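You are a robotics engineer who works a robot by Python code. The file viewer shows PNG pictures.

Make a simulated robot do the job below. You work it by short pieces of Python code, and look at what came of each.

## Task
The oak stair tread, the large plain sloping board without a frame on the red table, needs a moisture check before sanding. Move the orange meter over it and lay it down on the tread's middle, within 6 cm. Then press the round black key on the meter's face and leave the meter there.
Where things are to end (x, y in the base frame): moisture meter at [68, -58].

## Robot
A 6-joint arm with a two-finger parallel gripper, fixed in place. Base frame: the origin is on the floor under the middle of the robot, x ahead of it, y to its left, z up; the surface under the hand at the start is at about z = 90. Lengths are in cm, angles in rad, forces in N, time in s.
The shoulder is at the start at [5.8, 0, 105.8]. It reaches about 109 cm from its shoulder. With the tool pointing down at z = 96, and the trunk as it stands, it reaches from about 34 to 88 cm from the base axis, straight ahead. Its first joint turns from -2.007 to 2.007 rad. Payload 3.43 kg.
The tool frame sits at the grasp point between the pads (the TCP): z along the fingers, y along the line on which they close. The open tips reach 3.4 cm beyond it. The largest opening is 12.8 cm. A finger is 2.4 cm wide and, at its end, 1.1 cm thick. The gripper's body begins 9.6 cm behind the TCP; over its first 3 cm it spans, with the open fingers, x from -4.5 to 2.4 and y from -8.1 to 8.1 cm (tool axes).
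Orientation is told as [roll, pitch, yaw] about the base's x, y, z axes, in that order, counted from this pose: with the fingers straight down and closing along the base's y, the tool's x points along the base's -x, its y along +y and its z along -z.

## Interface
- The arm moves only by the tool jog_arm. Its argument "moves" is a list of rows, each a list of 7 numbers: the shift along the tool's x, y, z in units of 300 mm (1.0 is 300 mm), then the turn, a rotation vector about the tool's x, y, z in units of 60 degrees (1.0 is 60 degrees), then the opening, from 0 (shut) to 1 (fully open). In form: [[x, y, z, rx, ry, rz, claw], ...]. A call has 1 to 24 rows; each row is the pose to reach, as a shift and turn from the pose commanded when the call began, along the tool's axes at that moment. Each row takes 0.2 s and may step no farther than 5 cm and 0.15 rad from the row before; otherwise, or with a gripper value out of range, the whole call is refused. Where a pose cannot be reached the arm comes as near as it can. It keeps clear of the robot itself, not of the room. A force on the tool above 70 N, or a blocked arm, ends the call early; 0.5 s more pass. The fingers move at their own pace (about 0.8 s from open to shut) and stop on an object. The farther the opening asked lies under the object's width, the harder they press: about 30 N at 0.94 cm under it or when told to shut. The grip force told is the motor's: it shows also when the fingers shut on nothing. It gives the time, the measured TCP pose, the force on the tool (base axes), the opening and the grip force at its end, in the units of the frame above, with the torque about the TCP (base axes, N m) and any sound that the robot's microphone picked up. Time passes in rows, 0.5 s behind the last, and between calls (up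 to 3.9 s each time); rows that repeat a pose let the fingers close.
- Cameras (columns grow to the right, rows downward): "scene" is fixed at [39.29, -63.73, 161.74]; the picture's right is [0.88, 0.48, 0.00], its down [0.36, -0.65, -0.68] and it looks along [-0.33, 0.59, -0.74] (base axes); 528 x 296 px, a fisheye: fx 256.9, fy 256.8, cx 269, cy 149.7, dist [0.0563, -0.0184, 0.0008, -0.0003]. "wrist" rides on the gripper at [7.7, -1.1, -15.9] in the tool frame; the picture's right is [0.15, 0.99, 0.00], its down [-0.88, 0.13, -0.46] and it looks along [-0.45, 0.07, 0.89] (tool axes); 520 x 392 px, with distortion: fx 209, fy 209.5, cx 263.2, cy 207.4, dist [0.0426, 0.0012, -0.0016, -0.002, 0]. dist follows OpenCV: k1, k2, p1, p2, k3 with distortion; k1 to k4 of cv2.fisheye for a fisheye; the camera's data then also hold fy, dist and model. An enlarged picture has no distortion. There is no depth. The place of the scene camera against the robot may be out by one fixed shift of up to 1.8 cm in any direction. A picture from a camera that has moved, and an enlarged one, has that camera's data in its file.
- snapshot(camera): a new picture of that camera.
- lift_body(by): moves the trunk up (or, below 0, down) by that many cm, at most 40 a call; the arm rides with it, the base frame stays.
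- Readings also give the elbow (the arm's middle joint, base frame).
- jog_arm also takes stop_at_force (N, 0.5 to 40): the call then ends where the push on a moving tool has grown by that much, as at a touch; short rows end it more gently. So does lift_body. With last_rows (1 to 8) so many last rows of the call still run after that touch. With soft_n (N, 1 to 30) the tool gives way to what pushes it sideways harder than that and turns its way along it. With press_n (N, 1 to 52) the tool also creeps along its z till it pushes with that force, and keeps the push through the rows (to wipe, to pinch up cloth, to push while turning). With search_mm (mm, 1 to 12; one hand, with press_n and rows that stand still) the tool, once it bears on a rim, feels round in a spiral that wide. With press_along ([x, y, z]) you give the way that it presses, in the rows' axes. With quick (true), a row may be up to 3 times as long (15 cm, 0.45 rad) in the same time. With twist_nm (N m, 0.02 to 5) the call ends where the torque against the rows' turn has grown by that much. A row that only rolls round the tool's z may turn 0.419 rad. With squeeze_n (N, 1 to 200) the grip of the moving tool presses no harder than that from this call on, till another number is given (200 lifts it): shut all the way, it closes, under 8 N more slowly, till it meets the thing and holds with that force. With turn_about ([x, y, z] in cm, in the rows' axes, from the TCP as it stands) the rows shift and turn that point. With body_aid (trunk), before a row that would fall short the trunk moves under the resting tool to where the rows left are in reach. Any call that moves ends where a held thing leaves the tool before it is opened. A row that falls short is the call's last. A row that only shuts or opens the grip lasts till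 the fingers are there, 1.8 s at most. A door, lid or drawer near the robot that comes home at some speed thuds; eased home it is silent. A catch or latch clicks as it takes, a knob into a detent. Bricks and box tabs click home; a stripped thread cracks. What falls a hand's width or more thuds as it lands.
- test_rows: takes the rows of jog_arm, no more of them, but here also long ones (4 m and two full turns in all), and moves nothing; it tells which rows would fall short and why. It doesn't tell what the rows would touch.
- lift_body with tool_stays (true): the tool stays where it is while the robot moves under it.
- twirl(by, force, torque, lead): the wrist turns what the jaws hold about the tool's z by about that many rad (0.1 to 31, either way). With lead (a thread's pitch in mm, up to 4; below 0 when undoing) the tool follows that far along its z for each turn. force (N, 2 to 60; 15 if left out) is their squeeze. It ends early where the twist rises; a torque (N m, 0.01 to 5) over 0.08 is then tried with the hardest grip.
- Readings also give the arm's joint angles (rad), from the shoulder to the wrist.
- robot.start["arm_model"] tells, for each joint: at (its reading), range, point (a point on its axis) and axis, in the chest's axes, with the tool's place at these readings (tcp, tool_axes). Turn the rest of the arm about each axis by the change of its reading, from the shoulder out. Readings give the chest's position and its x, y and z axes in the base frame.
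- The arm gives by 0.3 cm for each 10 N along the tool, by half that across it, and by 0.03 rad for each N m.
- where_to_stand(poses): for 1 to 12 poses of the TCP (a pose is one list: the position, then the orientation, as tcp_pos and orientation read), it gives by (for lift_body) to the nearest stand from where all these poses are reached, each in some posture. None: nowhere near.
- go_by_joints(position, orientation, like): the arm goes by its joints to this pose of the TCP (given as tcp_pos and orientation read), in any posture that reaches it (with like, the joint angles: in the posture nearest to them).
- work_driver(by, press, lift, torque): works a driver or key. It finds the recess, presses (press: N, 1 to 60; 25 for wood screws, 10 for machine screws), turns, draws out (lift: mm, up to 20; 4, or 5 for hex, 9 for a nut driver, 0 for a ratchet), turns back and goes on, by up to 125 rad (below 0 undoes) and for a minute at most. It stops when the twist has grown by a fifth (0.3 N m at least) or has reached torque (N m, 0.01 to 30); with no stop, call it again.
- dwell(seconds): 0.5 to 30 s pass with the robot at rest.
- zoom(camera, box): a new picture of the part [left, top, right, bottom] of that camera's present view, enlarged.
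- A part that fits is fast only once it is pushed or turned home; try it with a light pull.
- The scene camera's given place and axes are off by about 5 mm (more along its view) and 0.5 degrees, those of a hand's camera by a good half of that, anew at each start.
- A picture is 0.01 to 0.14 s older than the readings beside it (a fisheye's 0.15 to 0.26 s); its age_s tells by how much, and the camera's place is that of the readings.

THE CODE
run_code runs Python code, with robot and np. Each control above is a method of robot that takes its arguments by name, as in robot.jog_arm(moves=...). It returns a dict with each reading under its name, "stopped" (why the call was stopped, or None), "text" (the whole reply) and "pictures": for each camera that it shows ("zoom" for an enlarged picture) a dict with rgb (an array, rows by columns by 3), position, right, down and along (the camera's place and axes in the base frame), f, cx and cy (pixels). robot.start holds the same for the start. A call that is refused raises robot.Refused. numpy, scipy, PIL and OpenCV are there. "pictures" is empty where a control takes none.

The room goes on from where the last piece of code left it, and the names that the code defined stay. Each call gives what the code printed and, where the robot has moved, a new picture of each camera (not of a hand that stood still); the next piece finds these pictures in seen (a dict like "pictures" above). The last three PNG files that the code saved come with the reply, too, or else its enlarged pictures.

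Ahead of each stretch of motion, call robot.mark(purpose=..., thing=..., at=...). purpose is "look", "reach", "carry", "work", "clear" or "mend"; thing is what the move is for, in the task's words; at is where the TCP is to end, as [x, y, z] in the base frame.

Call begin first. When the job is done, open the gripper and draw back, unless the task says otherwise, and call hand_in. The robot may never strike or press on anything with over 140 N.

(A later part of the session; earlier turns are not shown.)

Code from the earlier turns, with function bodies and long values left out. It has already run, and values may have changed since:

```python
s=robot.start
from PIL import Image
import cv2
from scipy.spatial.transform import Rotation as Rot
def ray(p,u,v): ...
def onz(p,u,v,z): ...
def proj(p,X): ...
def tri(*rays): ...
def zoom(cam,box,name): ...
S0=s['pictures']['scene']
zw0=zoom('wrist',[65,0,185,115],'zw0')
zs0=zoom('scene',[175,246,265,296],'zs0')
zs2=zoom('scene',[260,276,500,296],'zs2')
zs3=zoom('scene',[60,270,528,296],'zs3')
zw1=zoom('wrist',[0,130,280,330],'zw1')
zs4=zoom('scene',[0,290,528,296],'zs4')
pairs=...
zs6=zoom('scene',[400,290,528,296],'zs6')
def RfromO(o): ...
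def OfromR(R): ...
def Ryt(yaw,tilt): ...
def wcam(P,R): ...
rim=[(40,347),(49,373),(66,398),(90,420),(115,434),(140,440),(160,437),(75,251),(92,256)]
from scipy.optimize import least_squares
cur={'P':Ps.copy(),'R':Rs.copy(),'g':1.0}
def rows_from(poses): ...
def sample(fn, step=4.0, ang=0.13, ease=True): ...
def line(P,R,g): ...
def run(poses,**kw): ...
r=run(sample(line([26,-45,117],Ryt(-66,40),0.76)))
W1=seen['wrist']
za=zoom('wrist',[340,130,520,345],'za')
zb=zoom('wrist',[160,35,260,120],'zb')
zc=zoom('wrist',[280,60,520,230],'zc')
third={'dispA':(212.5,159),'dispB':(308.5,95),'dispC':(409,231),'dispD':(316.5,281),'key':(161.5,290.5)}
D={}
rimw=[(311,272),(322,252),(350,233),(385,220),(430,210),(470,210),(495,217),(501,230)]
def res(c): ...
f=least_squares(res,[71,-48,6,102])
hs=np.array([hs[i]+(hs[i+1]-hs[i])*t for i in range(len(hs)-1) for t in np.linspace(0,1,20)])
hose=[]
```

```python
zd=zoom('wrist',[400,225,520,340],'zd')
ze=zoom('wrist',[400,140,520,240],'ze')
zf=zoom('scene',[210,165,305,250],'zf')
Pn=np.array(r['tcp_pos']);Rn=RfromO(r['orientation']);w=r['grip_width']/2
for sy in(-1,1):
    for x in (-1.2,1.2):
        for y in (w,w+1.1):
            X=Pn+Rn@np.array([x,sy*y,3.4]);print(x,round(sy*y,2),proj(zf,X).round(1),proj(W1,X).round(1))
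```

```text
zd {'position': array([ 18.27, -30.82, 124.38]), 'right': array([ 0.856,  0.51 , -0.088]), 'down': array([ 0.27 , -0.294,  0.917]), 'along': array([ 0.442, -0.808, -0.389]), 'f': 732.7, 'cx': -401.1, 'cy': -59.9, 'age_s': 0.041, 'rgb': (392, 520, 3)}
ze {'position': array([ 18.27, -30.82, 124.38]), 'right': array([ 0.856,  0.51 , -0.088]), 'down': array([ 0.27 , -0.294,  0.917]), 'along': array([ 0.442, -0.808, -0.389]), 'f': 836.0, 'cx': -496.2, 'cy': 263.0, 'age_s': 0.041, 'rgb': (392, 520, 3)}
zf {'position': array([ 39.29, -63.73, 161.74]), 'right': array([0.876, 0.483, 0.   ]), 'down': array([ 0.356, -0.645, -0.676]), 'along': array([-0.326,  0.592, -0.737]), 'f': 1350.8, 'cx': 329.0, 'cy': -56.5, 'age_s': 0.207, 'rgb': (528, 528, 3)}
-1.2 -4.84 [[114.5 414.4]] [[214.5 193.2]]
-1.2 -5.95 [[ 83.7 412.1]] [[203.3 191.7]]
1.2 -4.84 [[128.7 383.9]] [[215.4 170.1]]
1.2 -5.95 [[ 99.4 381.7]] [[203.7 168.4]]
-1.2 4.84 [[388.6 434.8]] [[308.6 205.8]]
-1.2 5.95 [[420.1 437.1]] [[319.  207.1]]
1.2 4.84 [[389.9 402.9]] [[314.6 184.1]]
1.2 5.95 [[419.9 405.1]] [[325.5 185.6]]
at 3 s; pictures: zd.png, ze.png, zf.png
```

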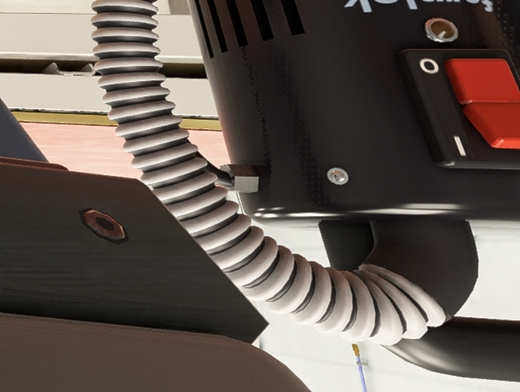

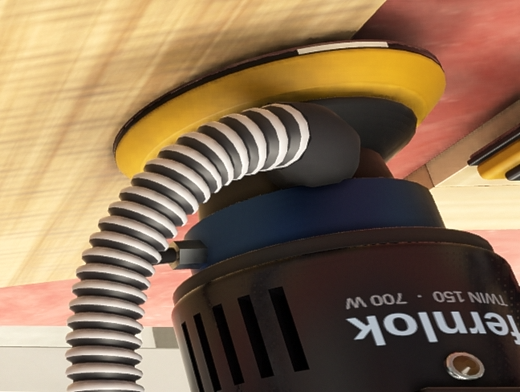

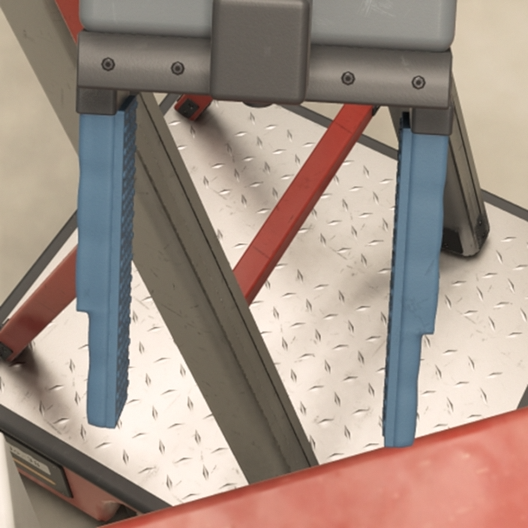

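```python
def adj(p,x):
    q=dict(p);sc=np.allclose(p['position'],S0['position']);d=x[:6] if sc else x[6:12]
    A=np.stack([p['right'],p['down'],p['along']],1);B=A@Rot.from_rotvec(d[3:]).as_matrix()
    q['position']=p['position']+A@d[:3];q['right'],q['down'],q['along']=B.T;return q
obs={k:[(zw0,a),(zs0,b),(zb,third[k])] for k,(a,b) in pairs.items()}
obs['nut']=[(zs6,(238,387)),(zd,(243,178))]
obs['screw']=[(zs6,(202,289)),(zd,(338,177))]
obs['tA']=[(zw1,(258,62)),(zs2,(23,272)),(zc,(27,165))]
obs['tB']=[(zw1,(478,247)),(zs2,(214,194))]
known=[(zf,(100.5,426),Pn+Rn@np.array([-1.2,-w-.55,3.4])),(zf,(400,446),Pn+Rn@np.array([-1.2,w+.55,3.4]))]
def bares(x):
    o=list(x[:3]/1.0)+list(x[3:6]/.007)+list(x[6:9]/.25)+list(x[9:12]/.004)
    for k,l in obs.items():
        rs=[ray(adj(p,x),*q) for p,q in l];X,_=tri(*rs)
        sg=.06 if k.startswith(('disp','key')) else .2
        for oo,d in rs:o+=list(np.cross(X-oo,d)/sg)
    for p,q,X in known:
        oo,d=ray(adj(p,x),*q);o+=list(np.cross(X-oo,d)/.15)
    return np.array(o)
fb=least_squares(bares,np.zeros(12),x_scale=[1,1,1,.01,.01,.01]*2);xb=fb.x;print(xb,fb.cost)
for k,l in obs.items(): D[k]=tri(*[ray(adj(p,xb),*q) for p,q in l])[0];print(k,D[k])
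zs6a,zaa,zca=adj(zs6,xb),adj(za,xb),adj(zc,xb)
def res(c):
    Q=np.array([onz(zs6a,*q,c[3])[:2] for q in rim]+[onz(zca,*q,c[3])[:2] for q in rimw]);return np.linalg.norm(Q-c[:2],axis=1)-c[2]
f=least_squares(res,[71,-48,6,102]);print('pad',f.x,np.abs(f.fun).max())
hw=np.array([(402,82),(370,88),(340,105),(320,135),(312,175),(315,220),(333,262),(365,303),(400,325),(440,335),(470,335)],float)
for q in hw:
    o=[tri(ray(zaa,*q),ray(zs6a,*h)) for h in hs];e=np.array([x[1][0] for x in o])
    idx=[i for i in range(len(e)) if e[i]<=e[max(0,i-3):i+4].min() and e[i]<.6]
    print(q,[(hs[i].round().tolist(),o[i][0].round(1).tolist(),round(e[i],2)) for i in idx])
print('far low',onz(adj(zs3,xb),473,487,D['tB'][2]))
```

```text
[ 0.305 -0.735 -0.431 -0.003 -0.004  0.002 -0.091 -0.009  0.168 -0.001
 -0.001 -0.001] 4.5475127694200905
dispA [ 18.754 -56.69   92.783]
dispB [ 20.732 -52.891  92.786]
dispC [ 25.272 -55.23   92.906]
dispD [ 23.3   -58.991  92.923]
key [ 18.559 -62.554  93.249]
nut [ 71.65  -50.15  117.168]
screw [ 69.925 -45.53  117.5  ]
tA [ 36.697 -56.334  95.389]
tB [ 60.585 -30.072  91.832]
pad [ 76.46  -45.81    7.32   93.299] 0.32628223435875814
[402.  82.] [([45.0, 257.0], [68.4, -42.8, 98.7], np.float64(0.4)), ([127.0, 335.0], [78.3, -44.7, 94.0], np.float64(0.03))]
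[370.  88.] [([30.0, 261.0], [66.4, -44.6, 99.4], np.float64(0.01)), ([93.0, 336.0], [74.4, -46.8, 95.3], np.float64(0.02))]
[340. 105.] [([19.0, 278.0], [64.9, -47.1, 101.1], np.float64(0.0)), ([56.0, 327.0], [69.5, -48.6, 98.8], np.float64(0.02))]
[320. 135.] [([22.0, 296.0], [64.0, -49.1, 104.3], np.float64(0.0)), ([34.0, 311.0], [65.2, -49.7, 103.7], np.float64(0.0))]
[312. 175.] [([19.0, 282.0], [61.4, -49.6, 109.4], np.float64(0.01)), ([52.0, 326.0], [64.7, -51.0, 108.3], np.float64(0.02))]
[315. 220.] [([26.0, 265.0], [59.8, -49.4, 114.4], np.float64(0.01)), ([84.0, 334.0], [64.5, -51.5, 113.2], np.float64(0.02))]
[333. 262.] [([45.0, 257.0], [59.7, -48.9, 118.1], np.float64(0.39)), ([132.0, 335.0], [65.3, -50.9, 117.5], np.float64(0.03))]
[365. 303.] [([195.0, 329.0], [66.8, -49.6, 121.2], np.float64(0.01))]
[400. 325.] [([248.0, 318.0], [68.6, -47.9, 122.9], np.float64(0.02))]
[440. 335.] [([295.0, 304.0], [70.9, -45.9, 123.4], np.float64(0.0))]
[470. 335.] [([310.0, 300.0], [72.4, -44.7, 123.0], np.float64(0.39))]
far low [ 95.906 -61.669  91.832]
at 3 s; pictures: none, as the robot has not moved
```

```python
H=np.array([(68.4,-42.8,98.7),(66.4,-44.6,99.4),(64.9,-47.1,101.1),(64.3,-49.3,104.2),(64.5,-51,108.3),(64.5,-51.5,113.2),(65.3,-50.9,117.5),(66.8,-49.6,121.2),(68.6,-47.9,122.9),(70.9,-45.9,123.4)])
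H=np.array([H[i]+(H[i+1]-H[i])*t for i in range(len(H)-1) for t in np.linspace(0,1,6)])
cab=np.array([[71,-52,z] for z in np.linspace(99,117,19)])
def box(x,y,z,n=1.0):
    g=[np.linspace(a,b,max(2,int((b-a)/n)+1)) for a,b in(x,y,z)];return np.stack(np.meshgrid(*g),-1).reshape(-1,3)
def hand(wd):
    h=max(6.6,wd/2+1.7)
    return np.vstack([box((-1.2,1.2),(wd/2,wd/2+1.6),(-9.6,3.4)),box((-1.2,1.2),(-wd/2-1.6,-wd/2),(-9.6,3.4)),box((-2.6,2.6),(-h,h),(-17,-9.6)),box((-4.5,0),(-2,2),(-14,-9.6)),box((-5,5),(-5.5,5.5),(-31,-17),2),box((0,10),(-4,3),(-19,-14),2)])
def clear(X):
    dh=np.linalg.norm(X[:,None]-H[None],axis=2).min()-1.6
    dc=np.linalg.norm(X[:,None]-cab[None],axis=2).min()-.6
    db=(np.linalg.norm(X[:,:2]-[76.4,-45.8],axis=1)-7.5).min()
    return round(min(dh,dc,db),1)
zw0a,zba,zs0a=adj(zw0,xb),adj(zb,xb),adj(zs0,xb)
ax=(D['dispB']+D['dispC'])/2-D['key'];ax[2]=0;ax/=np.linalg.norm(ax);lat=np.array([ax[1],-ax[0],0]);print(np.degrees(np.arctan2(ax[1],ax[0])))
def loc(X):return np.round([(X-D['key'])@ax,(X-D['key'])@lat],2)
for q in [(125,105),(230,260),(260,120)]:print('zw0',loc(onz(zw0a,*q,92.6)))
for q in [(120,298),(320,291)]:print('zb',loc(onz(zba,*q,92.7)))
for z in (89.8,90,90.3):print(z,[loc(onz(zba,*q,z+.2)) for q in[(200,103),(392,92)]])
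for q in [(213,324),(372,307),(107,475)]:print('zs0',loc(onz(zs0a,*q,92.6)))
dn=D['tB']-D['tA'];dn/=np.linalg.norm(dn);al=np.array([dn[1],-dn[0],0]);al/=np.linalg.norm(al);nb=np.cross(al,dn);print('n',nb,np.degrees(np.arccos(nb[2])))
def zt(x,y):return D['tB'][2]-(nb[0]*(x-D['tB'][0])+nb[1]*(y-D['tB'][1]))/nb[2]
k=np.cross([0,0,1],nb);Rb=Rot.from_rotvec(k/np.linalg.norm(k)*np.arccos(nb[2])).as_matrix()
for C in ([68,-58],[67,-59]):
  C=np.array([*C,zt(*C)])
  for tilt in (30,40):
    for yaw in (0,10,20,30):
        R=Rb@Ryt(yaw,tilt);u=Rb@np.array([np.cos(np.radians(yaw)),np.sin(np.radians(yaw)),0]);o=[]
        for nm,tip,wd in [('place',C+nb*1.2+u*.8,8.5),('far',C+nb*3.8+u*4.9,0),('near',C+nb*3.8-u*3.1,0)]:
            P=tip-3.4*R[:,2];o.append((nm,float(clear(P+hand(wd)@R.T)),round(float(np.linalg.norm(P-25.1*R[:,2]-[5.82,0,105.86])),1)))
        print(C,tilt,yaw,o)
```

```text
62.38371418326233
zw0 [-2.42 -0.19]
zw0 [3.83 3.17]
zw0 [ 3.02 -3.42]
zb [-2.27 -0.31]
zb [5.   3.09]
89.8 [array([ 4.43, -3.07]), array([10.52, -0.18])]
90 [array([ 4.56, -3.14]), array([10.62, -0.27])]
90.3 [array([ 4.77, -3.24]), array([10.77, -0.4 ])]
zs0 [ 3.96 -3.27]
zs0 [10.66  0.29]
zs0 [-2.46 -0.29]
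n [0.067 0.074 0.995] 5.721319775379612
[ 68.    -58.     93.402] 30 0 [('place', -1.3, 76.8), ('far', -1.5, 80.0), ('near', 1.2, 74.8)]
[ 68.    -58.     93.402] 30 10 [('place', -0.9, 78.7), ('far', -1.5, 81.2), ('near', 2.2, 77.3)]
[ 68.    -58.     93.402] 30 20 [('place', 0.1, 80.8), ('far', -1.4, 82.6), ('near', 3.3, 80.1)]
[ 68.    -58.     93.402] 30 30 [('place', 1.3, 83.0), ('far', -1.3, 84.2), ('near', 4.6, 83.0)]
[ 68.    -58.     93.402] 40 0 [('place', -0.4, 73.7), ('far', -1.3, 76.7), ('near', 3.3, 71.8)]
[ 68.    -58.     93.402] 40 10 [('place', 0.9, 76.3), ('far', -1.2, 78.6), ('near', 4.4, 75.0)]
[ 68.    -58.     93.402] 40 20 [('place', 2.3, 79.1), ('far', -1.2, 80.7), ('near', 5.6, 78.5)]
[ 68.    -58.     93.402] 40 30 [('place', 3.6, 82.1), ('far', -0.6, 83.0), ('near', 6.8, 82.1)]
[ 67.    -59.     93.544] 30 0 [('place', -0.9, 76.9), ('far', -1.3, 80.0), ('near', 2.2, 75.0)]
[ 67.    -59.     93.544] 30 10 [('place', 0.2, 78.8), ('far', -1.4, 81.3), ('near', 3.4, 77.5)]
[ 67.    -59.     93.544] 30 20 [('place', 1.4, 80.9), ('far', -1.2, 82.7), ('near', 4.7, 80.3)]
[ 67.    -59.     93.544] 30 30 [('place', 2.6, 83.2), ('far', -0.7, 84.3), ('near', 6.0, 83.2)]
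[ 67.    -59.     93.544] 40 0 [('place', 0.9, 73.9), ('far', -1.3, 76.9), ('near', 4.3, 72.1)]
[ 67.    -59.     93.544] 40 10 [('place', 2.3, 76.5), ('far', -1.0, 78.8), ('near', 5.6, 75.3)]
[ 67.    -59.     93.544] 40 20 [('place', 3.6, 79.3), ('far', -0.4, 80.9), ('near', 6.9, 78.8)]
[ 67.    -59.     93.544] 40 30 [('place', 4.9, 82.3), ('far', 0.5, 83.1), ('near', 8.1, 82.4)]
at 3 s; pictures: none, as the robot has not moved
```

```python
def swing(P,R,g):
    P0,Ra,g0=cur['P'].copy(),cur['R'].copy(),cur['g'];P=np.array(P,float)
    k=np.cross(Ra[:,2],R[:,2]);sv=k/max(np.linalg.norm(k),1e-9)*np.arccos(np.clip(Ra[:,2]@R[:,2],-1,1))
    tw=Rot.from_matrix((Rot.from_rotvec(sv).as_matrix()@Ra).T@R).as_rotvec()
    return lambda t:(P0+(P-P0)*t,Rot.from_rotvec(sv*t).as_matrix()@Ra@Rot.from_rotvec(tw*t).as_matrix(),g0+(g-g0)*t)
Mc=D['key']+ax*4.15-lat*.12;print(Mc)
Rg=Ryt(62.4,40);Pg=np.array([Mc[0],Mc[1],91.55])+ax*.2-3.4*Rg[:,2];Ppre=Pg+[0,0,6.5];print(Pg)
ps=sample(swing(Ppre,Rg,.76),ang=.14);print(len(ps))
print(robot.test_rows(moves=rows_from(ps+[(Pg,Rg,.76)]))['text'])
# own kinematics, for the joint path
am=s['arm_model']
def fk(q):
    Rr=np.eye(3);t=np.zeros(3)
    for i in range(7):
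        a=np.array(am['axis'][i]);
        if not a.any(): continue
        Ri=Rot.from_rotvec(a/np.linalg.norm(a)*(q[i]-am['at'][i])).as_matrix();p=np.array(am['point'][i])
        t=t+Rr@(p-Ri@p);Rr=Rr@Ri
    return Rr@am['tcp']+t+np.array(r['chest position']),Rr@np.array(am['tool_axes']).T
def ik(P,R,q0):
    def e(q):
        p,Rr=fk(q);return np.r_[(p-P)/20,Rot.from_matrix(Rr.T@R).as_rotvec(),q[2]]
    f=least_squares(e,q0);return f.x,f.cost
q=np.array(r['joint angles'])
for P,R,g in ps[::2]+[(Pg,Rg,0)]:
    q,c=ik(P,R,q);print(q.round(2),(P-25.1*R[:,2]).round(1))
print('brush',onz(zs3,53,273,92),onz(zs3,15,437,93))
```

```text
[ 20.376 -58.822  93.249]
[ 19.457 -60.581  94.155]
19
every row is in reach
[ 1.17 -0.26  0.    2.2   0.05  0.53 -0.1 ] [ 19.1 -31.2 136.2]
[ 1.25 -0.17 -0.    2.12  0.22  0.64 -0.52] [ 17.8 -35.6 136. ]
[ 1.31 -0.06  0.    2.03  0.32  0.78 -0.89] [ 16.5 -40.6 135.4]
[ 1.37  0.06 -0.    1.92  0.37  0.93 -1.2 ] [ 15.3 -45.9 134.4]
[ 1.41  0.19 -0.    1.8   0.38  1.07 -1.48] [ 14.3 -51.2 132.9]
[ 1.44  0.32 -0.    1.67  0.39  1.22 -1.74] [ 13.5 -56.5 130.9]
[ 1.46  0.46  0.    1.53  0.38  1.38 -1.99] [ 12.9 -61.8 128.4]
[ 1.47  0.6  -0.    1.37  0.37  1.54 -2.23] [ 12.4 -67.  125.5]
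[ 1.48  0.75  0.    1.19  0.37  1.71 -2.46] [ 12.1 -72.  122.1]
[ 1.49  0.85  0.    1.07  0.36  1.82 -2.6 ] [ 12.  -74.9 119.9]
[ 1.49  0.91 -0.    1.12  0.35  1.72 -2.64] [ 12.  -74.9 113.4]
brush [ -7.533 -80.826  92.   ] [  13.657 -100.593   93.   ]
at 3 s; pictures: scene, wrist
```

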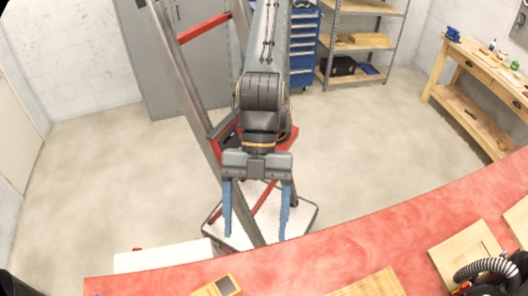

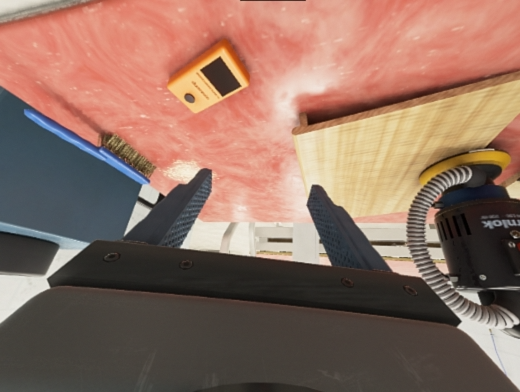

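```python
robot.mark(purpose='reach',thing='orange moisture meter',at=Ppre.round(1).tolist())
r=run(ps)
```

```text
time: 7.1
tcp_pos: [19.49, -60.65, 100.72]
orientation: [0.001, -0.694, 1.089]
force: [0.1, -0.2, -0.3]
torque: [0.0, 0.02, 0.0]
grip_width: 9.69
gripper_force: 0.0
joint angles: [1.487, 0.848, 0.0, 1.072, 0.361, 1.819, -2.595]
elbow: [8.95, -33.96, 130.9]
joints allow a turn about the tool's z of: [5.585, -0.349]
trunk travel left (down, up): [-57.3, 21.7]
chest position: [5.82, 0.04, 105.86]
chest axes: [[1.0, 0.0, 0.0], [0.0, 1.0, 0.0001], [0.0, -0.0001, 1.0]]
at 7 s; pictures: scene, wrist
```

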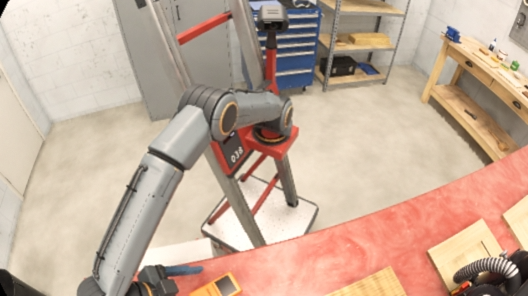

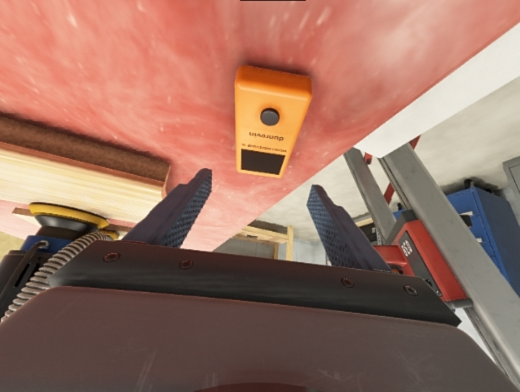

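```python
W2=seen['wrist']
zg=zoom('wrist',[205,58,345,184],'zg')
zh=zoom('wrist',[0,120,180,330],'zh')
for k in pairs:print(k,proj(adj(zg,xb),D[k]))
im=zh['rgb'].copy()
for u,v in proj(adj(zh,xb),H):cv2.circle(im,(int(u),int(v)),1,(0,255,0),-1)
for u,v in proj(adj(zh,xb),[D['tA'],D['tB']]):cv2.circle(im,(int(u),int(v)),2,(0,0,255),-1)
Image.fromarray(im).save('zh.png')
```

```text
zg {'position': array([ 12.89, -75.39, 107.96]), 'right': array([-0.929,  0.358, -0.094]), 'down': array([0.062, 0.401, 0.914]), 'along': array([ 0.364,  0.843, -0.395]), 'f': 668.6, 'cx': 222.3, 'cy': 465.5, 'age_s': 0.018, 'rgb': (392, 520, 3)}
zh {'position': array([ 12.89, -75.39, 107.96]), 'right': array([-0.929,  0.358, -0.094]), 'down': array([0.062, 0.401, 0.914]), 'along': array([ 0.364,  0.843, -0.395]), 'f': 397.9, 'cx': 500.6, 'cy': 163.0, 'age_s': 0.018, 'rgb': (392, 520, 3)}
dispA [[300.963 296.153]]
dispB [[278.258 359.997]]
dispC [[154.889 345.043]]
dispD [[157.474 278.908]]
key [[252.184 178.7  ]]
at 7 s; pictures: zg.png, zh.png
```

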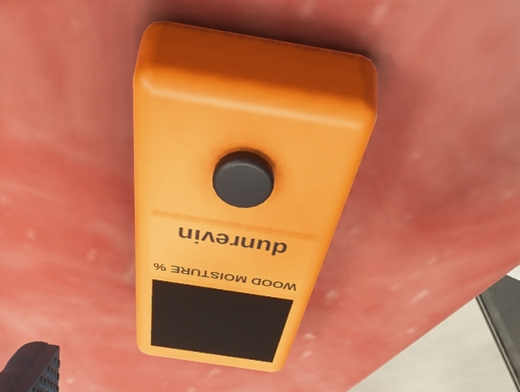

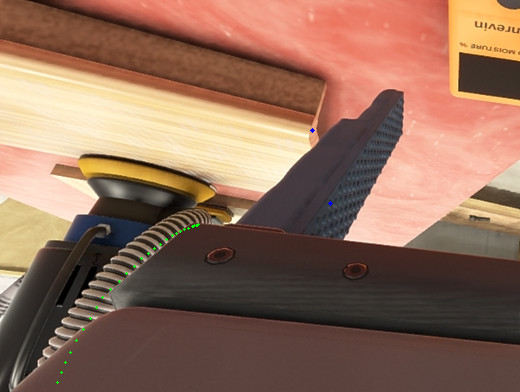

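```python
for k,q in {'dispA':(293.5,299),'dispB':(272.5,362),'dispC':(150,345),'dispD':(152,279.5),'key':(243,184)}.items(): obs[k].append((zg,q))
fb=least_squares(bares,xb,x_scale=[1,1,1,.01,.01,.01]*2);xb=fb.x;print(xb,fb.cost)
for k,l in obs.items():
    D[k],e=tri(*[ray(adj(p,xb),*q) for p,q in l]);print(k,D[k],np.round(e,2))
zw0a,zba,zs0a,zga=adj(zw0,xb),adj(zb,xb),adj(zs0,xb),adj(zg,xb)
ax=(D['dispB']+D['dispC'])/2-D['key'];ax[2]=0;ax/=np.linalg.norm(ax);lat=np.array([ax[1],-ax[0],0]);print(np.degrees(np.arctan2(ax[1],ax[0])))
zf_=np.mean([D['disp'+c][2] for c in 'ABCD']);print('face',zf_)
for q in [(134,220),(329,250),(210,365)]:print('zg',loc(onz(zga,*q,zf_-.15)))
for q in [(213,324),(372,307),(107,475)]:print('zs0',loc(onz(zs0a,*q,zf_-.25)))
for z in (89.7,90,90.3):print(z,loc(onz(zga,262,38,z+.1)),[loc(onz(zba,*q,z+.2)) for q in[(200,103),(392,92)]])
print('key dia',np.linalg.norm(onz(zga,212,180,D['key'][2])-onz(zga,274,186,D['key'][2])))
```

```text
[ 0.219 -0.744 -0.547 -0.002 -0.002 -0.     0.101  0.067  0.079 -0.001
 -0.002 -0.004] 6.041053474839868
dispA [ 18.846 -56.622  92.895] [0.01 0.01 0.01 0.02]
dispB [ 20.814 -52.816  92.889] [0.02 0.01 0.01 0.01]
dispC [ 25.355 -55.17   92.955] [0.03 0.06 0.03 0.01]
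dispD [ 23.383 -58.936  92.985] [0.03 0.01 0.04 0.02]
key [ 18.66  -62.481  93.385] [0.02 0.05 0.05 0.02]
nut [ 71.869 -50.036 117.124] [0.17 0.17]
screw [ 70.131 -45.398 117.458] [0.08 0.08]
tA [ 36.794 -56.251  95.451] [0.02 0.02 0.04]
tB [ 60.744 -29.86   91.782] [0.2 0.2]
62.46824499804743
face 92.93114102088347
zg [2.76 3.18]
zg [ 2.71 -3.13]
zg [10.7  -0.02]
zs0 [ 3.95 -3.28]
zs0 [10.65  0.29]
zs0 [-2.47 -0.3 ]
89.7 [-1.74  0.05] [array([ 4.27, -3.01]), array([10.41, -0.11])]
90 [-1.94  0.06] [array([ 4.47, -3.11]), array([10.56, -0.24])]
90.3 [-2.14  0.07] [array([ 4.68, -3.22]), array([10.71, -0.37])]
key dia 1.737038821815214
at 7 s; pictures: none, as the robot has not moved
```

```python
Mc=D['key']+ax*4.1;Mc[2]=zf_
Rg=Ryt(62.45,40);Pg=np.array([Mc[0],Mc[1],91.7])+ax*.2-3.4*Rg[:,2];print(Pg)
robot.mark(purpose='reach',thing='orange moisture meter',at=Pg.round(1).tolist())
ps=sample(line(Pg,Rg,.76),step=2.0)+[(Pg,Rg,0.0)]
r=run(ps,squeeze_n=28)
```

```text
[ 19.637 -60.606  94.305]
time: 9.6
tcp_pos: [19.87, -60.65, 94.44]
orientation: [0.003, -0.694, 1.093]
force: [0.7, 0.3, -0.1]
torque: [0.0, 0.04, -0.04]
grip_width: 6.53
gripper_force: 30.1
joint angles: [1.484, 0.908, 0.0, 1.115, 0.351, 1.723, -2.632]
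elbow: [9.12, -35.8, 128.34]
joints allow a turn about the tool's z of: [5.585, -0.349]
trunk travel left (down, up): [-57.3, 21.7]
chest position: [5.82, 0.03, 105.86]
chest axes: [[1.0, 0.0, 0.0], [0.0, 1.0, 0.0002], [0.0, -0.0002, 1.0]]
at 10 s; pictures: scene, wrist
```

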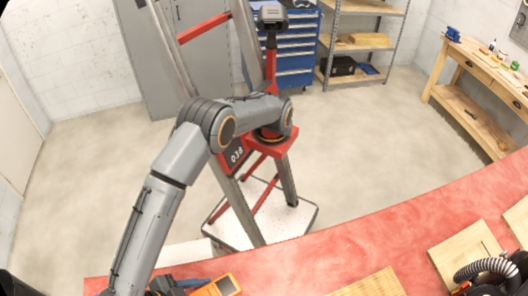

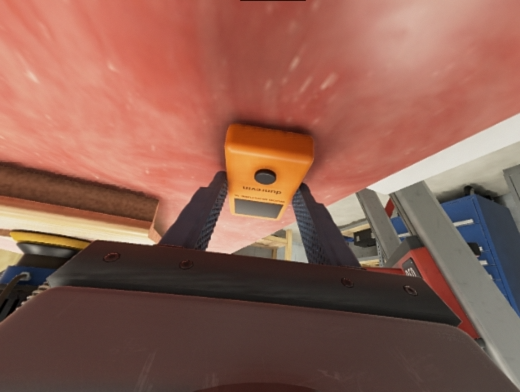

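```python
W3=seen['wrist']
zi=zoom('wrist',[200,110,340,230],'zi')
Pm=np.array(r['tcp_pos']);Rm=RfromO(r['orientation'])
Mb=np.array([Mc[0],Mc[1],90.42]);Ma=np.stack([ax,-lat,[0,0,1]],1)
mT=Rm.T@(Mb-Pm);mR=Rm.T@Ma
dn=D['tB']-D['tA'];dn/=np.linalg.norm(dn);al=np.array([dn[1],-dn[0],0]);al/=np.linalg.norm(al);nb=np.cross(al,dn);print('n',nb,np.degrees(np.arccos(nb[2])))
k=np.cross([0,0,1],nb);Rb=Rot.from_rotvec(k/np.linalg.norm(k)*np.arccos(nb[2])).as_matrix()
C=np.array([66.6,-59.6,zt(66.6,-59.6)]);Mt=Rb@Rot.from_euler('z',22,degrees=True).as_matrix()
Rp=Mt@mR.T;Pp=C-Rp@mT;print(C,Pp,OfromR(Rp))
def bez(pts,R,g,r0=.15,r1=.9):
    Ra,g0=cur['R'].copy(),cur['g'];pts=[cur['P'].copy()]+[np.array(p,float) for p in pts];rv=Rot.from_matrix(Ra.T@R).as_rotvec()
    def fn(t):
        q=pts
        while len(q)>1:q=[a+(b-a)*t for a,b in zip(q,q[1:])]
        u=np.clip((t-r0)/(r1-r0),0,1);u=u*u*(3-2*u)
        return q[0],Ra@Rot.from_rotvec(rv*u).as_matrix(),g0+(g-g0)*u
    return fn
Ph=Pp+[0,0,2.5]
ps=sample(bez([Pg+[0,0,11],Pg+[6,-1,13],Ph+[-10,-2,4],Ph+[-1,-.3,2.5],Ph],Rp,0),step=3.6)
mp=box((-6.6,6.6),(-3.3,3.3),(0,2.6))@mR.T+mT
q=np.array(r['joint angles'])
for P,R,g in ps:
    X=P+mp@R.T;q,c=ik(P,R,q);print(P.round(1),'minz',X[:,2].min().round(1),'maxx',X[:,0].max().round(1),clear(X),clear(P+hand(8.3)@R.T),q.round(2))
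print(len(ps),robot.test_rows(moves=rows_from(ps+[(Pp,Rp,0)]))['text'])
```

```text
zi {'position': array([ 13.42, -75.39, 101.81]), 'right': array([-0.932,  0.352, -0.091]), 'down': array([0.062, 0.401, 0.914]), 'along': array([ 0.358,  0.846, -0.396]), 'f': 689.6, 'cx': 237.3, 'cy': 317.0, 'age_s': 0.026, 'rgb': (392, 520, 3)}
n [0.069 0.076 0.995] 5.877303731517749
[ 66.6   -59.6    93.644] [ 65.191 -60.216  97.83 ] [-0.051 -0.601  0.419]
[ 19.7 -60.6  95.7] minz 91.6 maxx 26.4 37.9 39.4 [ 1.49  0.9  -0.    1.11  0.36  1.74 -2.63]
[ 20.2 -60.7  98.3] minz 94.3 maxx 26.9 36.9 38.4 [ 1.48  0.88  0.    1.08  0.36  1.78 -2.6 ]
[ 21.9 -60.8 101.2] minz 97.1 maxx 28.6 34.8 36.3 [ 1.46  0.86  0.    1.04  0.38  1.83 -2.56]
[ 24.8 -61.  103. ] minz 99.0 maxx 31.7 31.7 33.6 [ 1.42  0.86  0.    1.    0.42  1.84 -2.49]
[ 28.  -61.1 104. ] minz 99.9 maxx 35.2 28.2 30.6 [ 1.39  0.85 -0.    0.99  0.46  1.82 -2.4 ]
[ 31.4 -61.3 104.5] minz 100.3 maxx 38.8 24.8 27.8 [ 1.35  0.85  0.    0.98  0.5   1.78 -2.32]
[ 34.8 -61.3 104.7] minz 100.5 maxx 42.5 21.4 25.0 [ 1.32  0.84  0.    0.97  0.53  1.73 -2.23]
[ 38.2 -61.4 104.8] minz 100.4 maxx 46.2 18.2 22.4 [ 1.28  0.84  0.    0.97  0.56  1.68 -2.15]
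[ 41.6 -61.4 104.7] minz 100.3 maxx 49.8 15.2 20.0 [ 1.24  0.84  0.    0.97  0.59  1.62 -2.07]
[ 44.9 -61.4 104.6] minz 100.0 maxx 53.4 12.6 17.8 [ 1.2   0.85 -0.    0.96  0.61  1.56 -1.98]
[ 48.3 -61.3 104.3] minz 99.7 maxx 57.0 10.1 15.8 [ 1.16  0.86  0.    0.95  0.62  1.5  -1.9 ]
[ 51.7 -61.3 104. ] minz 99.2 maxx 60.5 7.4 12.7 [ 1.12  0.87 -0.    0.94  0.63  1.44 -1.82]
[ 55.1 -61.1 103.5] minz 98.7 maxx 63.9 5.0 9.7 [ 1.08  0.88 -0.    0.91  0.63  1.38 -1.74]
[ 58.4 -61.  103. ] minz 98.1 maxx 67.3 4.4 7.0 [ 1.04  0.9  -0.    0.89  0.63  1.32 -1.65]
[ 61.7 -60.7 102.2] minz 97.3 maxx 70.7 3.1 5.2 [ 1.    0.93 -0.    0.84  0.62  1.27 -1.57]
[ 64.3 -60.4 101.3] minz 96.3 maxx 73.2 1.5 4.5 [ 0.97  0.98  0.    0.79  0.61  1.26 -1.53]
[ 65.2 -60.2 100.3] minz 95.4 maxx 74.1 1.7 4.4 [ 0.95  1.   -0.    0.77  0.61  1.25 -1.52]
17 every row is in reach
at 10 s; pictures: scene, wrist, zi.png
```

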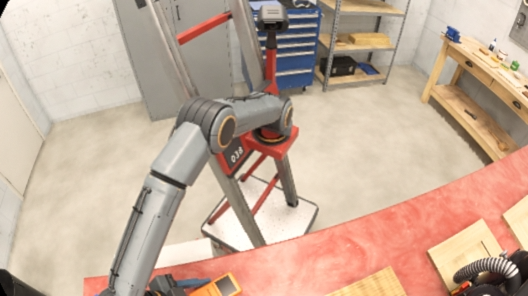

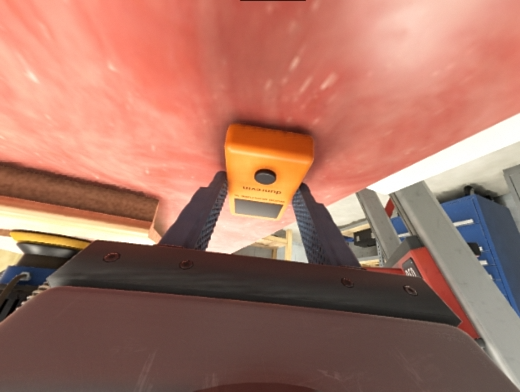

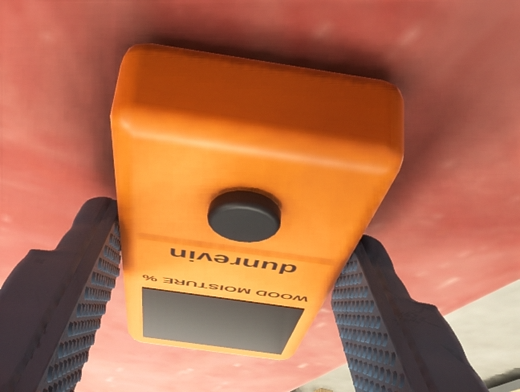

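```python
print('cable nut',tri(ray(adj(zh,xb),103,232),ray(adj(ze,xb),190,255)))
Ph=Pp+[-3.0,-1.0,3.3]
ps=sample(bez([Pg+[0,0,11],Pg+[6,-1,13],Ph+[-12,-1.5,3.5],Ph+[-3,-.5,1.8],Ph],Rp,0),step=3.6)
robot.mark(purpose='carry',thing='orange moisture meter',at=Pp.round(1).tolist())
r=run(ps)
W4=seen['wrist']
zj=zoom('wrist',[200,110,340,230],'zj')
zk=zoom('scene',[260,276,500,296],'zk')
```

```text
cable nut (array([ 73.224, -49.531, 101.643]), [0.004607009576029015, 0.004607009576023847])
time: 13.3
tcp_pos: [62.38, -61.23, 101.31]
orientation: [-0.05, -0.601, 0.416]
force: [-0.4, 1.0, -2.4]
torque: [0.01, 0.05, -0.02]
grip_width: 6.53
gripper_force: 29.7
joint angles: [0.993, 0.956, 0.0, 0.824, 0.618, 1.258, -1.559]
elbow: [25.8, -30.57, 126.84]
joints allow a turn about the tool's z of: [4.538, -1.396]
trunk travel left (down, up): [-57.3, 21.7]
chest position: [5.83, 0.04, 105.86]
chest axes: [[1.0, 0.0, -0.0001], [0.0, 1.0, 0.0001], [0.0001, -0.0001, 1.0]]
zj {'position': array([ 48.26, -67.89, 110.26]), 'right': array([-0.486,  0.865, -0.126]), 'down': array([0.367, 0.333, 0.869]), 'along': array([ 0.793,  0.376, -0.479]), 'f': 689.6, 'cx': 237.3, 'cy': 317.0, 'age_s': 0.029, 'rgb': (392, 520, 3)}
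zk {'position': array([ 39.29, -63.73, 161.74]), 'right': array([0.876, 0.483, 0.   ]), 'down': array([ 0.356, -0.645, -0.676]), 'along': array([-0.326,  0.592, -0.737]), 'f': 370.0, 'cx': 14.0, 'cy': 3.3, 'age_s': 0.228, 'rgb': (528, 528, 3)}
at 13 s; pictures: scene, wrist, zj.png, zk.png
```

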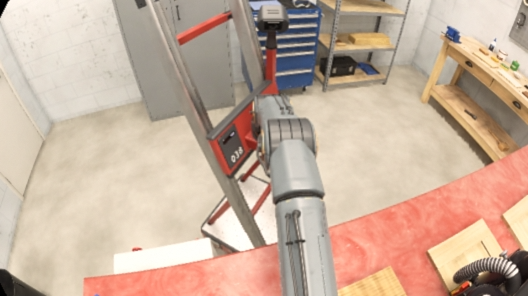

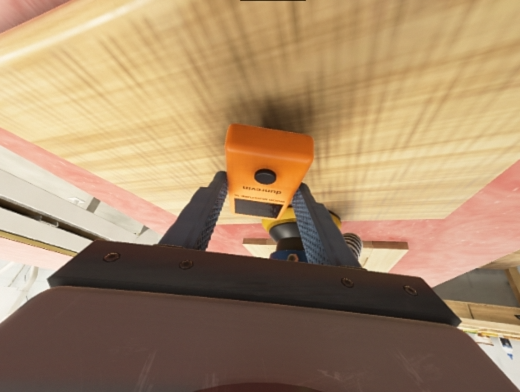

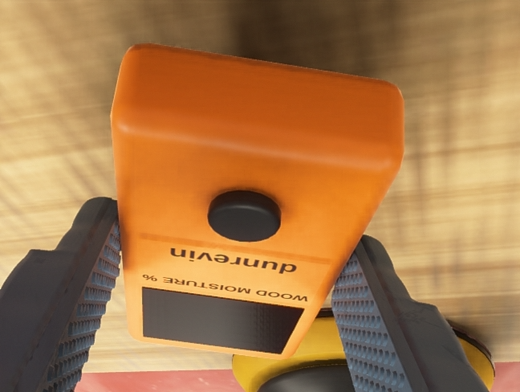

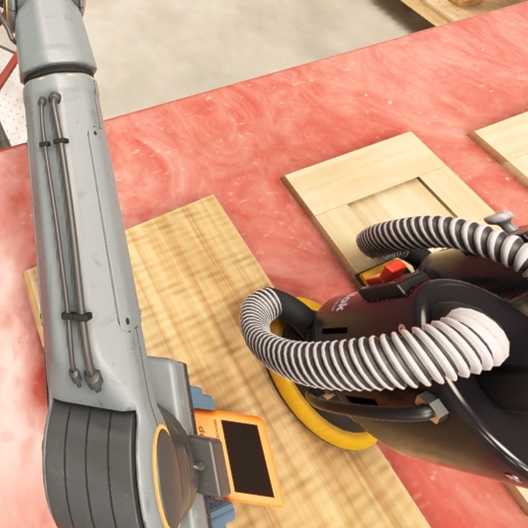

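```python
cab=np.array([[72,-51.2,z] for z in np.linspace(101,117,17)])
print(proj(adj(zk,xb),[C+Mt@np.array([a,b,0]) for a in(-6.6,6.6) for b in(-3.3,3.3)]).round(), clear(Pp+mp@Rp.T))
ps=sample(bez([Pp+[-.3,-.1,2.2],Pp+nb*1.3,Pp+nb*.6],Rp,0),step=.9,ease=False)
ps+=[(Pp+nb*h,Rp,0) for h in np.arange(.35,-1.0,-.22)]
r=run(ps,stop_at_force=4)
```

```text
[[180. 487.]
 [169. 402.]
 [296. 507.]
 [274. 420.]] 1.9
time: 16.1
tcp_pos: [65.35, -60.13, 98.66]
orientation: [-0.053, -0.599, 0.418]
force: [1.2, 0.2, -1.7]
torque: [-0.01, 0.04, -0.01]
grip_width: 6.53
gripper_force: 29.9
joint angles: [0.951, 0.998, 0.0, 0.808, 0.614, 1.211, -1.539]
elbow: [27.64, -30.57, 125.05]
joints allow a turn about the tool's z of: [4.538, -1.396]
trunk travel left (down, up): [-57.3, 21.7]
chest position: [5.83, 0.03, 105.86]
chest axes: [[1.0, 0.0, -0.0001], [0.0, 1.0, 0.0002], [0.0001, -0.0002, 1.0]]
stopped in row 8: the force on the tool changed by as much as was asked; the commanded pose now lies on the row's line, as far along as the tool got
at 16 s; pictures: scene, wrist
```

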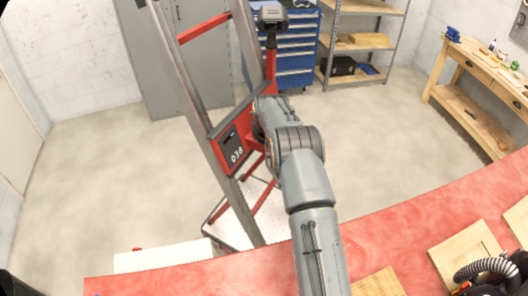

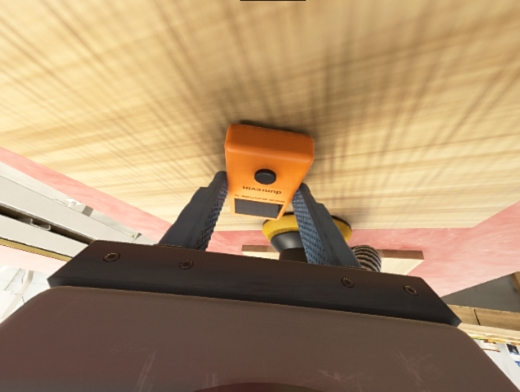

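```python
W5=seen['wrist'];print(len(ps),[p[0].round(2).tolist() for p in ps[:9]])
zl=zoom('wrist',[200,100,340,220],'zl')
zm=zoom('scene',[260,276,500,296],'zm')
from scipy.ndimage import map_coordinates,gaussian_filter
def hp(p,s1=.8,s2=4):
    g=p['rgb'].astype(float).mean(2);return gaussian_filter(g,s1)-gaussian_filter(g,s2)
def samp(p,g,X):
    uv=proj(p,X);return map_coordinates(g,[uv[:,1],uv[:,0]],order=1,mode='nearest')
A4,A5=adj(W4,xb),adj(W5,xb);g4,g5=hp(W4),hp(W5)
pix=[(u,v) for u in range(90,440,3) for v in range(30,165,3) if not(200<u<340 and v>80)]
XY=np.array([onz(A5,u,v,94)[:2] for u,v in pix])
def ncc(a,b):a=a-a.mean();b=b-b.mean();return a@b/np.sqrt((a@a)*(b@b))
def sc(x,pa=A4,ga=g4):
    X=np.c_[XY,zt(XY[:,0],XY[:,1])+x[0]+x[1]*(XY[:,0]-C[0])/10+x[2]*(XY[:,1]-C[1])/10];return -ncc(samp(pa,ga,X),samp(A5,g5,X))
print([(round(d,1),round(-sc([d,0,0]),2)) for d in np.arange(-1,1.6,.25)])
from scipy.optimize import minimize
m=minimize(sc,[.2,0,0],method='Powell');print(m.x,m.fun)
```

```text
12 [[62.97, -60.95, 100.79], [63.73, -60.69, 100.39], [64.44, -60.45, 99.91], [65.02, -60.23, 99.27], [65.23, -60.17, 98.43], [65.21, -60.19, 98.18], [65.2, -60.21, 97.96], [65.18, -60.22, 97.74], [65.17, -60.24, 97.52]]
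zl {'position': array([ 51.28, -66.58, 107.54]), 'right': array([-0.485,  0.865, -0.126]), 'down': array([0.371, 0.334, 0.866]), 'along': array([ 0.791,  0.374, -0.484]), 'f': 691.6, 'cx': 237.2, 'cy': 349.9, 'age_s': 0.038, 'rgb': (392, 520, 3)}
zm {'position': array([ 39.29, -63.73, 161.74]), 'right': array([0.876, 0.483, 0.   ]), 'down': array([ 0.356, -0.645, -0.676]), 'along': array([-0.326,  0.592, -0.737]), 'f': 370.0, 'cx': 14.0, 'cy': 3.3, 'age_s': 0.238, 'rgb': (528, 528, 3)}
[(np.float64(-1.0), np.float64(-0.02)), (np.float64(-0.8), np.float64(-0.01)), (np.float64(-0.5), np.float64(-0.0)), (np.float64(-0.2), np.float64(0.0)), (np.float64(0.0), np.float64(0.0)), (np.float64(0.2), np.float64(0.02)), (np.float64(0.5), np.float64(0.03)), (np.float64(0.8), np.float64(0.01)), (np.float64(1.0), np.float64(-0.02)), (np.float64(1.2), np.float64(0.0)), (np.float64(1.5), np.float64(0.0))]
[ 0.811  0.485 -0.095] -0.0405982414434596
at 16 s; pictures: zl.png, zm.png
```

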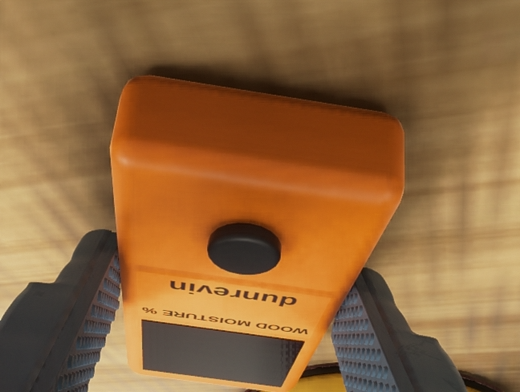

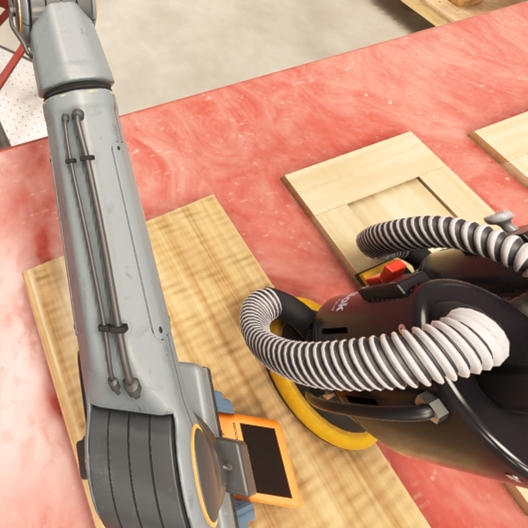

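```python
Aj,Al=adj(zj,xb),adj(zl,xb);gj,gl=hp(zj,1.5,10),hp(zl,1.5,10)
pix=[(u,v) for u in range(60,480,2) for v in range(60,200,2) if not(185<u<345 and v>100) and not (150<u<360 and v>165)]
XY=np.array([onz(A5,u,v,94)[:2] for u,v in pix]);uv=proj(Aj,np.c_[XY,zt(XY[:,0],XY[:,1])])
ok=(uv[:,0]>5)&(uv[:,0]<515)&(uv[:,1]>5)&(uv[:,1]<200)&((uv[:,0]<100)|(uv[:,0]>415));XY=XY[ok];print(ok.sum())
print([(float(round(d,2)),float(round(-sc([d,0,0],Aj,gj),2))) for d in np.arange(-1,1.6,.2)])
As=adj(zs2,xb);gs=hp(zs2,.7,5);g5=hp(W5,1.6,12)
pix=[(u,v) for u in range(90,480,3) for v in range(20,165,3) if not(200<u<340 and v>90)]
XY=np.array([onz(A5,u,v,94)[:2] for u,v in pix]);uv=proj(As,np.c_[XY,zt(XY[:,0],XY[:,1])]);XY=XY[uv[:,1]<520]
print([(float(round(d,2)),float(round(-sc([d,0,0],As,gs),2))) for d in np.arange(-1,1.6,.2)])
m=minimize(lambda x:sc(x,As,gs),[.3,0,0],method='Nelder-Mead',options={'initial_simplex':[[.3,0,0],[.6,0,0],[.3,.1,0],[.3,0,.1]]});print(m.x,m.fun)
gx,gy=np.meshgrid(np.arange(48,80,.06),np.arange(-42,-80,-.06));X=np.c_[gx.ravel(),gy.ravel(),zt(gx,gy).ravel()]
o=[]
for p in(As,A5):
    uv=proj(p,X).astype(np.float32).reshape(*gx.shape,2);o.append(cv2.remap(p['rgb'],uv[...,0].copy(),uv[...,1].copy(),cv2.INTER_CUBIC))
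Image.fromarray(np.hstack(o)).save('rect.png')
```

```text
770
[(-1.0, 0.53), (-0.8, 0.6), (-0.6, 0.66), (-0.4, 0.71), (-0.2, 0.76), (-0.0, 0.8), (0.2, 0.83), (0.4, 0.85), (0.6, 0.85), (0.8, 0.85), (1.0, 0.82), (1.2, 0.78), (1.4, 0.72)]
[(-1.0, 0.12), (-0.8, 0.11), (-0.6, 0.05), (-0.4, -0.06), (-0.2, -0.21), (-0.0, -0.34), (0.2, -0.38), (0.4, -0.29), (0.6, -0.1), (0.8, 0.12), (1.0, 0.27), (1.2, 0.33), (1.4, 0.3)]
[ 2.243  0.623 -0.64 ] -0.3887444449646055
at 16 s; pictures: rect.png
```

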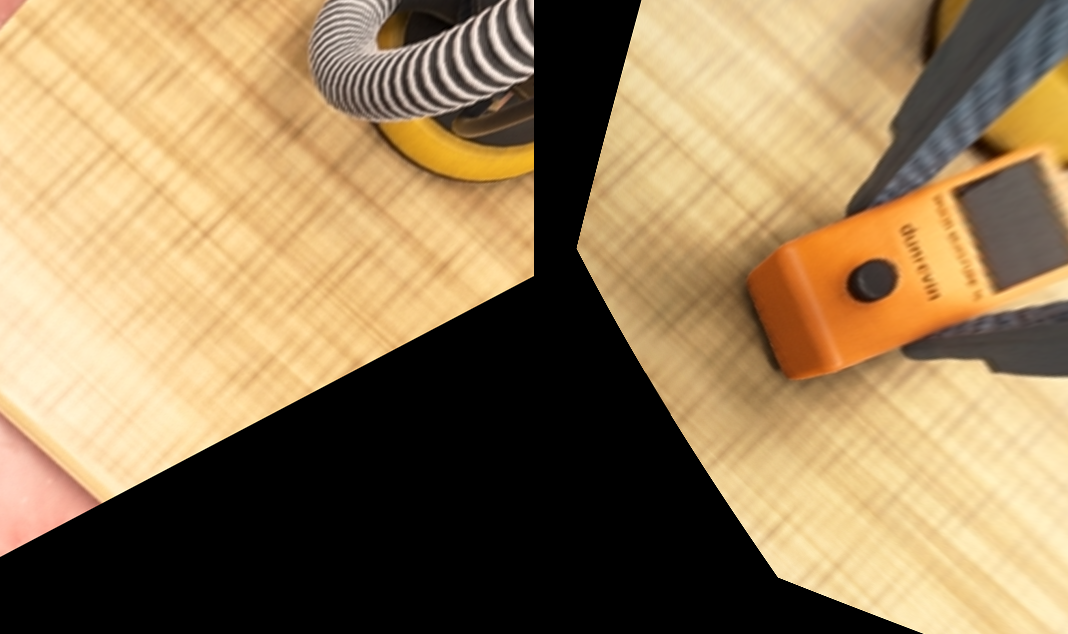

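```python
P1=cur['P']-nb*.15;R1=cur['R'].copy();u=Mt[:,0]
Pl=P1+nb*3.6-u*1.2
robot.mark(purpose='clear',thing='orange moisture meter',at=Pl.round(1).tolist())
ps=[(P1,R1,0),(P1,R1,.64),(P1+nb*.8-u*.1,R1,.64),(P1+nb*2.3-u*.5,R1,.64),(Pl,R1,.64)]
print([clear(p[0]+hand(8.3)@R1.T) for p in ps])
r=run(ps)
zn=zoom('wrist',[195,65,345,195],'zn')
zo=zoom('scene',[260,290,480,296],'zo')
```

```text
[np.float64(4.7), np.float64(4.7), np.float64(4.6), np.float64(4.2), np.float64(4.0)]
time: 17.9
tcp_pos: [64.45, -60.41, 102.19]
orientation: [-0.051, -0.605, 0.419]
force: [-0.3, 0.0, 0.3]
torque: [0.01, -0.05, -0.01]
grip_width: 8.14
gripper_force: 0.1
joint angles: [0.965, 0.967, 0.0, 0.784, 0.614, 1.264, -1.52]
elbow: [26.99, -30.25, 126.34]
joints allow a turn about the tool's z of: [4.538, -1.396]
trunk travel left (down, up): [-57.3, 21.7]
chest position: [5.83, 0.03, 105.86]
chest axes: [[1.0, 0.0, -0.0001], [0.0, 1.0, 0.0002], [0.0001, -0.0002, 1.0]]
zn {'position': array([ 50.25, -66.86, 110.83]), 'right': array([-0.485,  0.865, -0.126]), 'down': array([0.365, 0.332, 0.87 ]), 'along': array([ 0.794,  0.376, -0.477]), 'f': 645.9, 'cx': 238.8, 'cy': 429.4, 'age_s': 0.045, 'rgb': (392, 520, 3)}
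zo {'position': array([ 39.29, -63.73, 161.74]), 'right': array([0.876, 0.483, 0.   ]), 'down': array([ 0.356, -0.645, -0.676]), 'along': array([-0.326,  0.592, -0.737]), 'f': 431.9, 'cx': 16.4, 'cy': -42.6, 'age_s': 0.211, 'rgb': (528, 528, 3)}
at 18 s; pictures: scene, wrist, zn.png, zo.png
```

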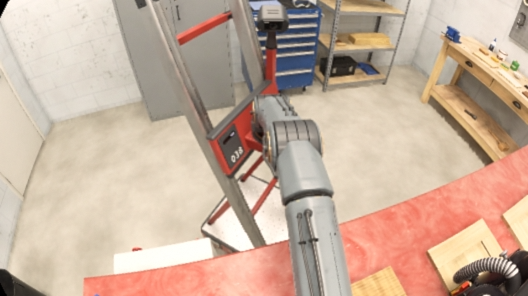

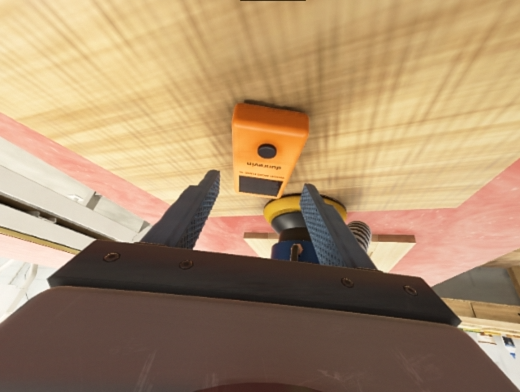

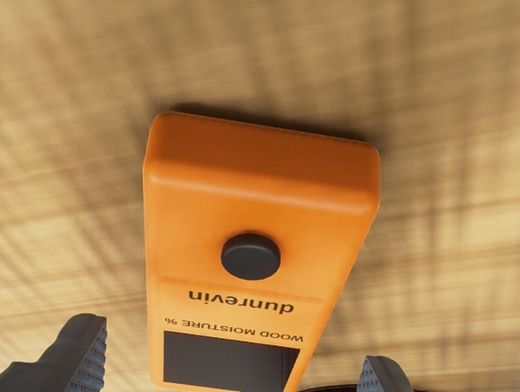

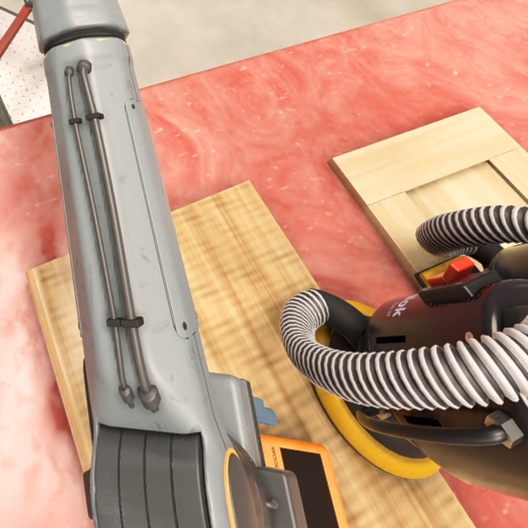

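```python
zp=zoom('wrist',[215,132,311,204],'zp')
kT=Rm.T@(D['key']-Pm);Kp=P1+R1@kT;print('key expected',Kp,proj(adj(zp,xb),Kp))
for c in 'ABCD':print(c,proj(adj(zp,xb),P1+R1@(Rm.T@(D['disp'+c]-Pm))))
print('in zi',proj(adj(zi,xb),D['key']))
```

```text
zp {'position': array([ 50.25, -66.86, 110.83]), 'right': array([-0.485,  0.865, -0.126]), 'down': array([0.365, 0.332, 0.87 ]), 'along': array([ 0.794,  0.376, -0.477]), 'f': 1134.6, 'cx': 260.8, 'cy': 407.5, 'age_s': 0.045, 'rgb': (392, 520, 3)}
key expected [ 63.162 -60.819  97.656] [[295.779 115.311]]
A [[379.908 268.284]]
B [[343.085 353.498]]
C [[135.437 327.059]]
D [[139.02  238.026]]
in zi [[253.133 218.874]]
at 18 s; pictures: zp.png
```

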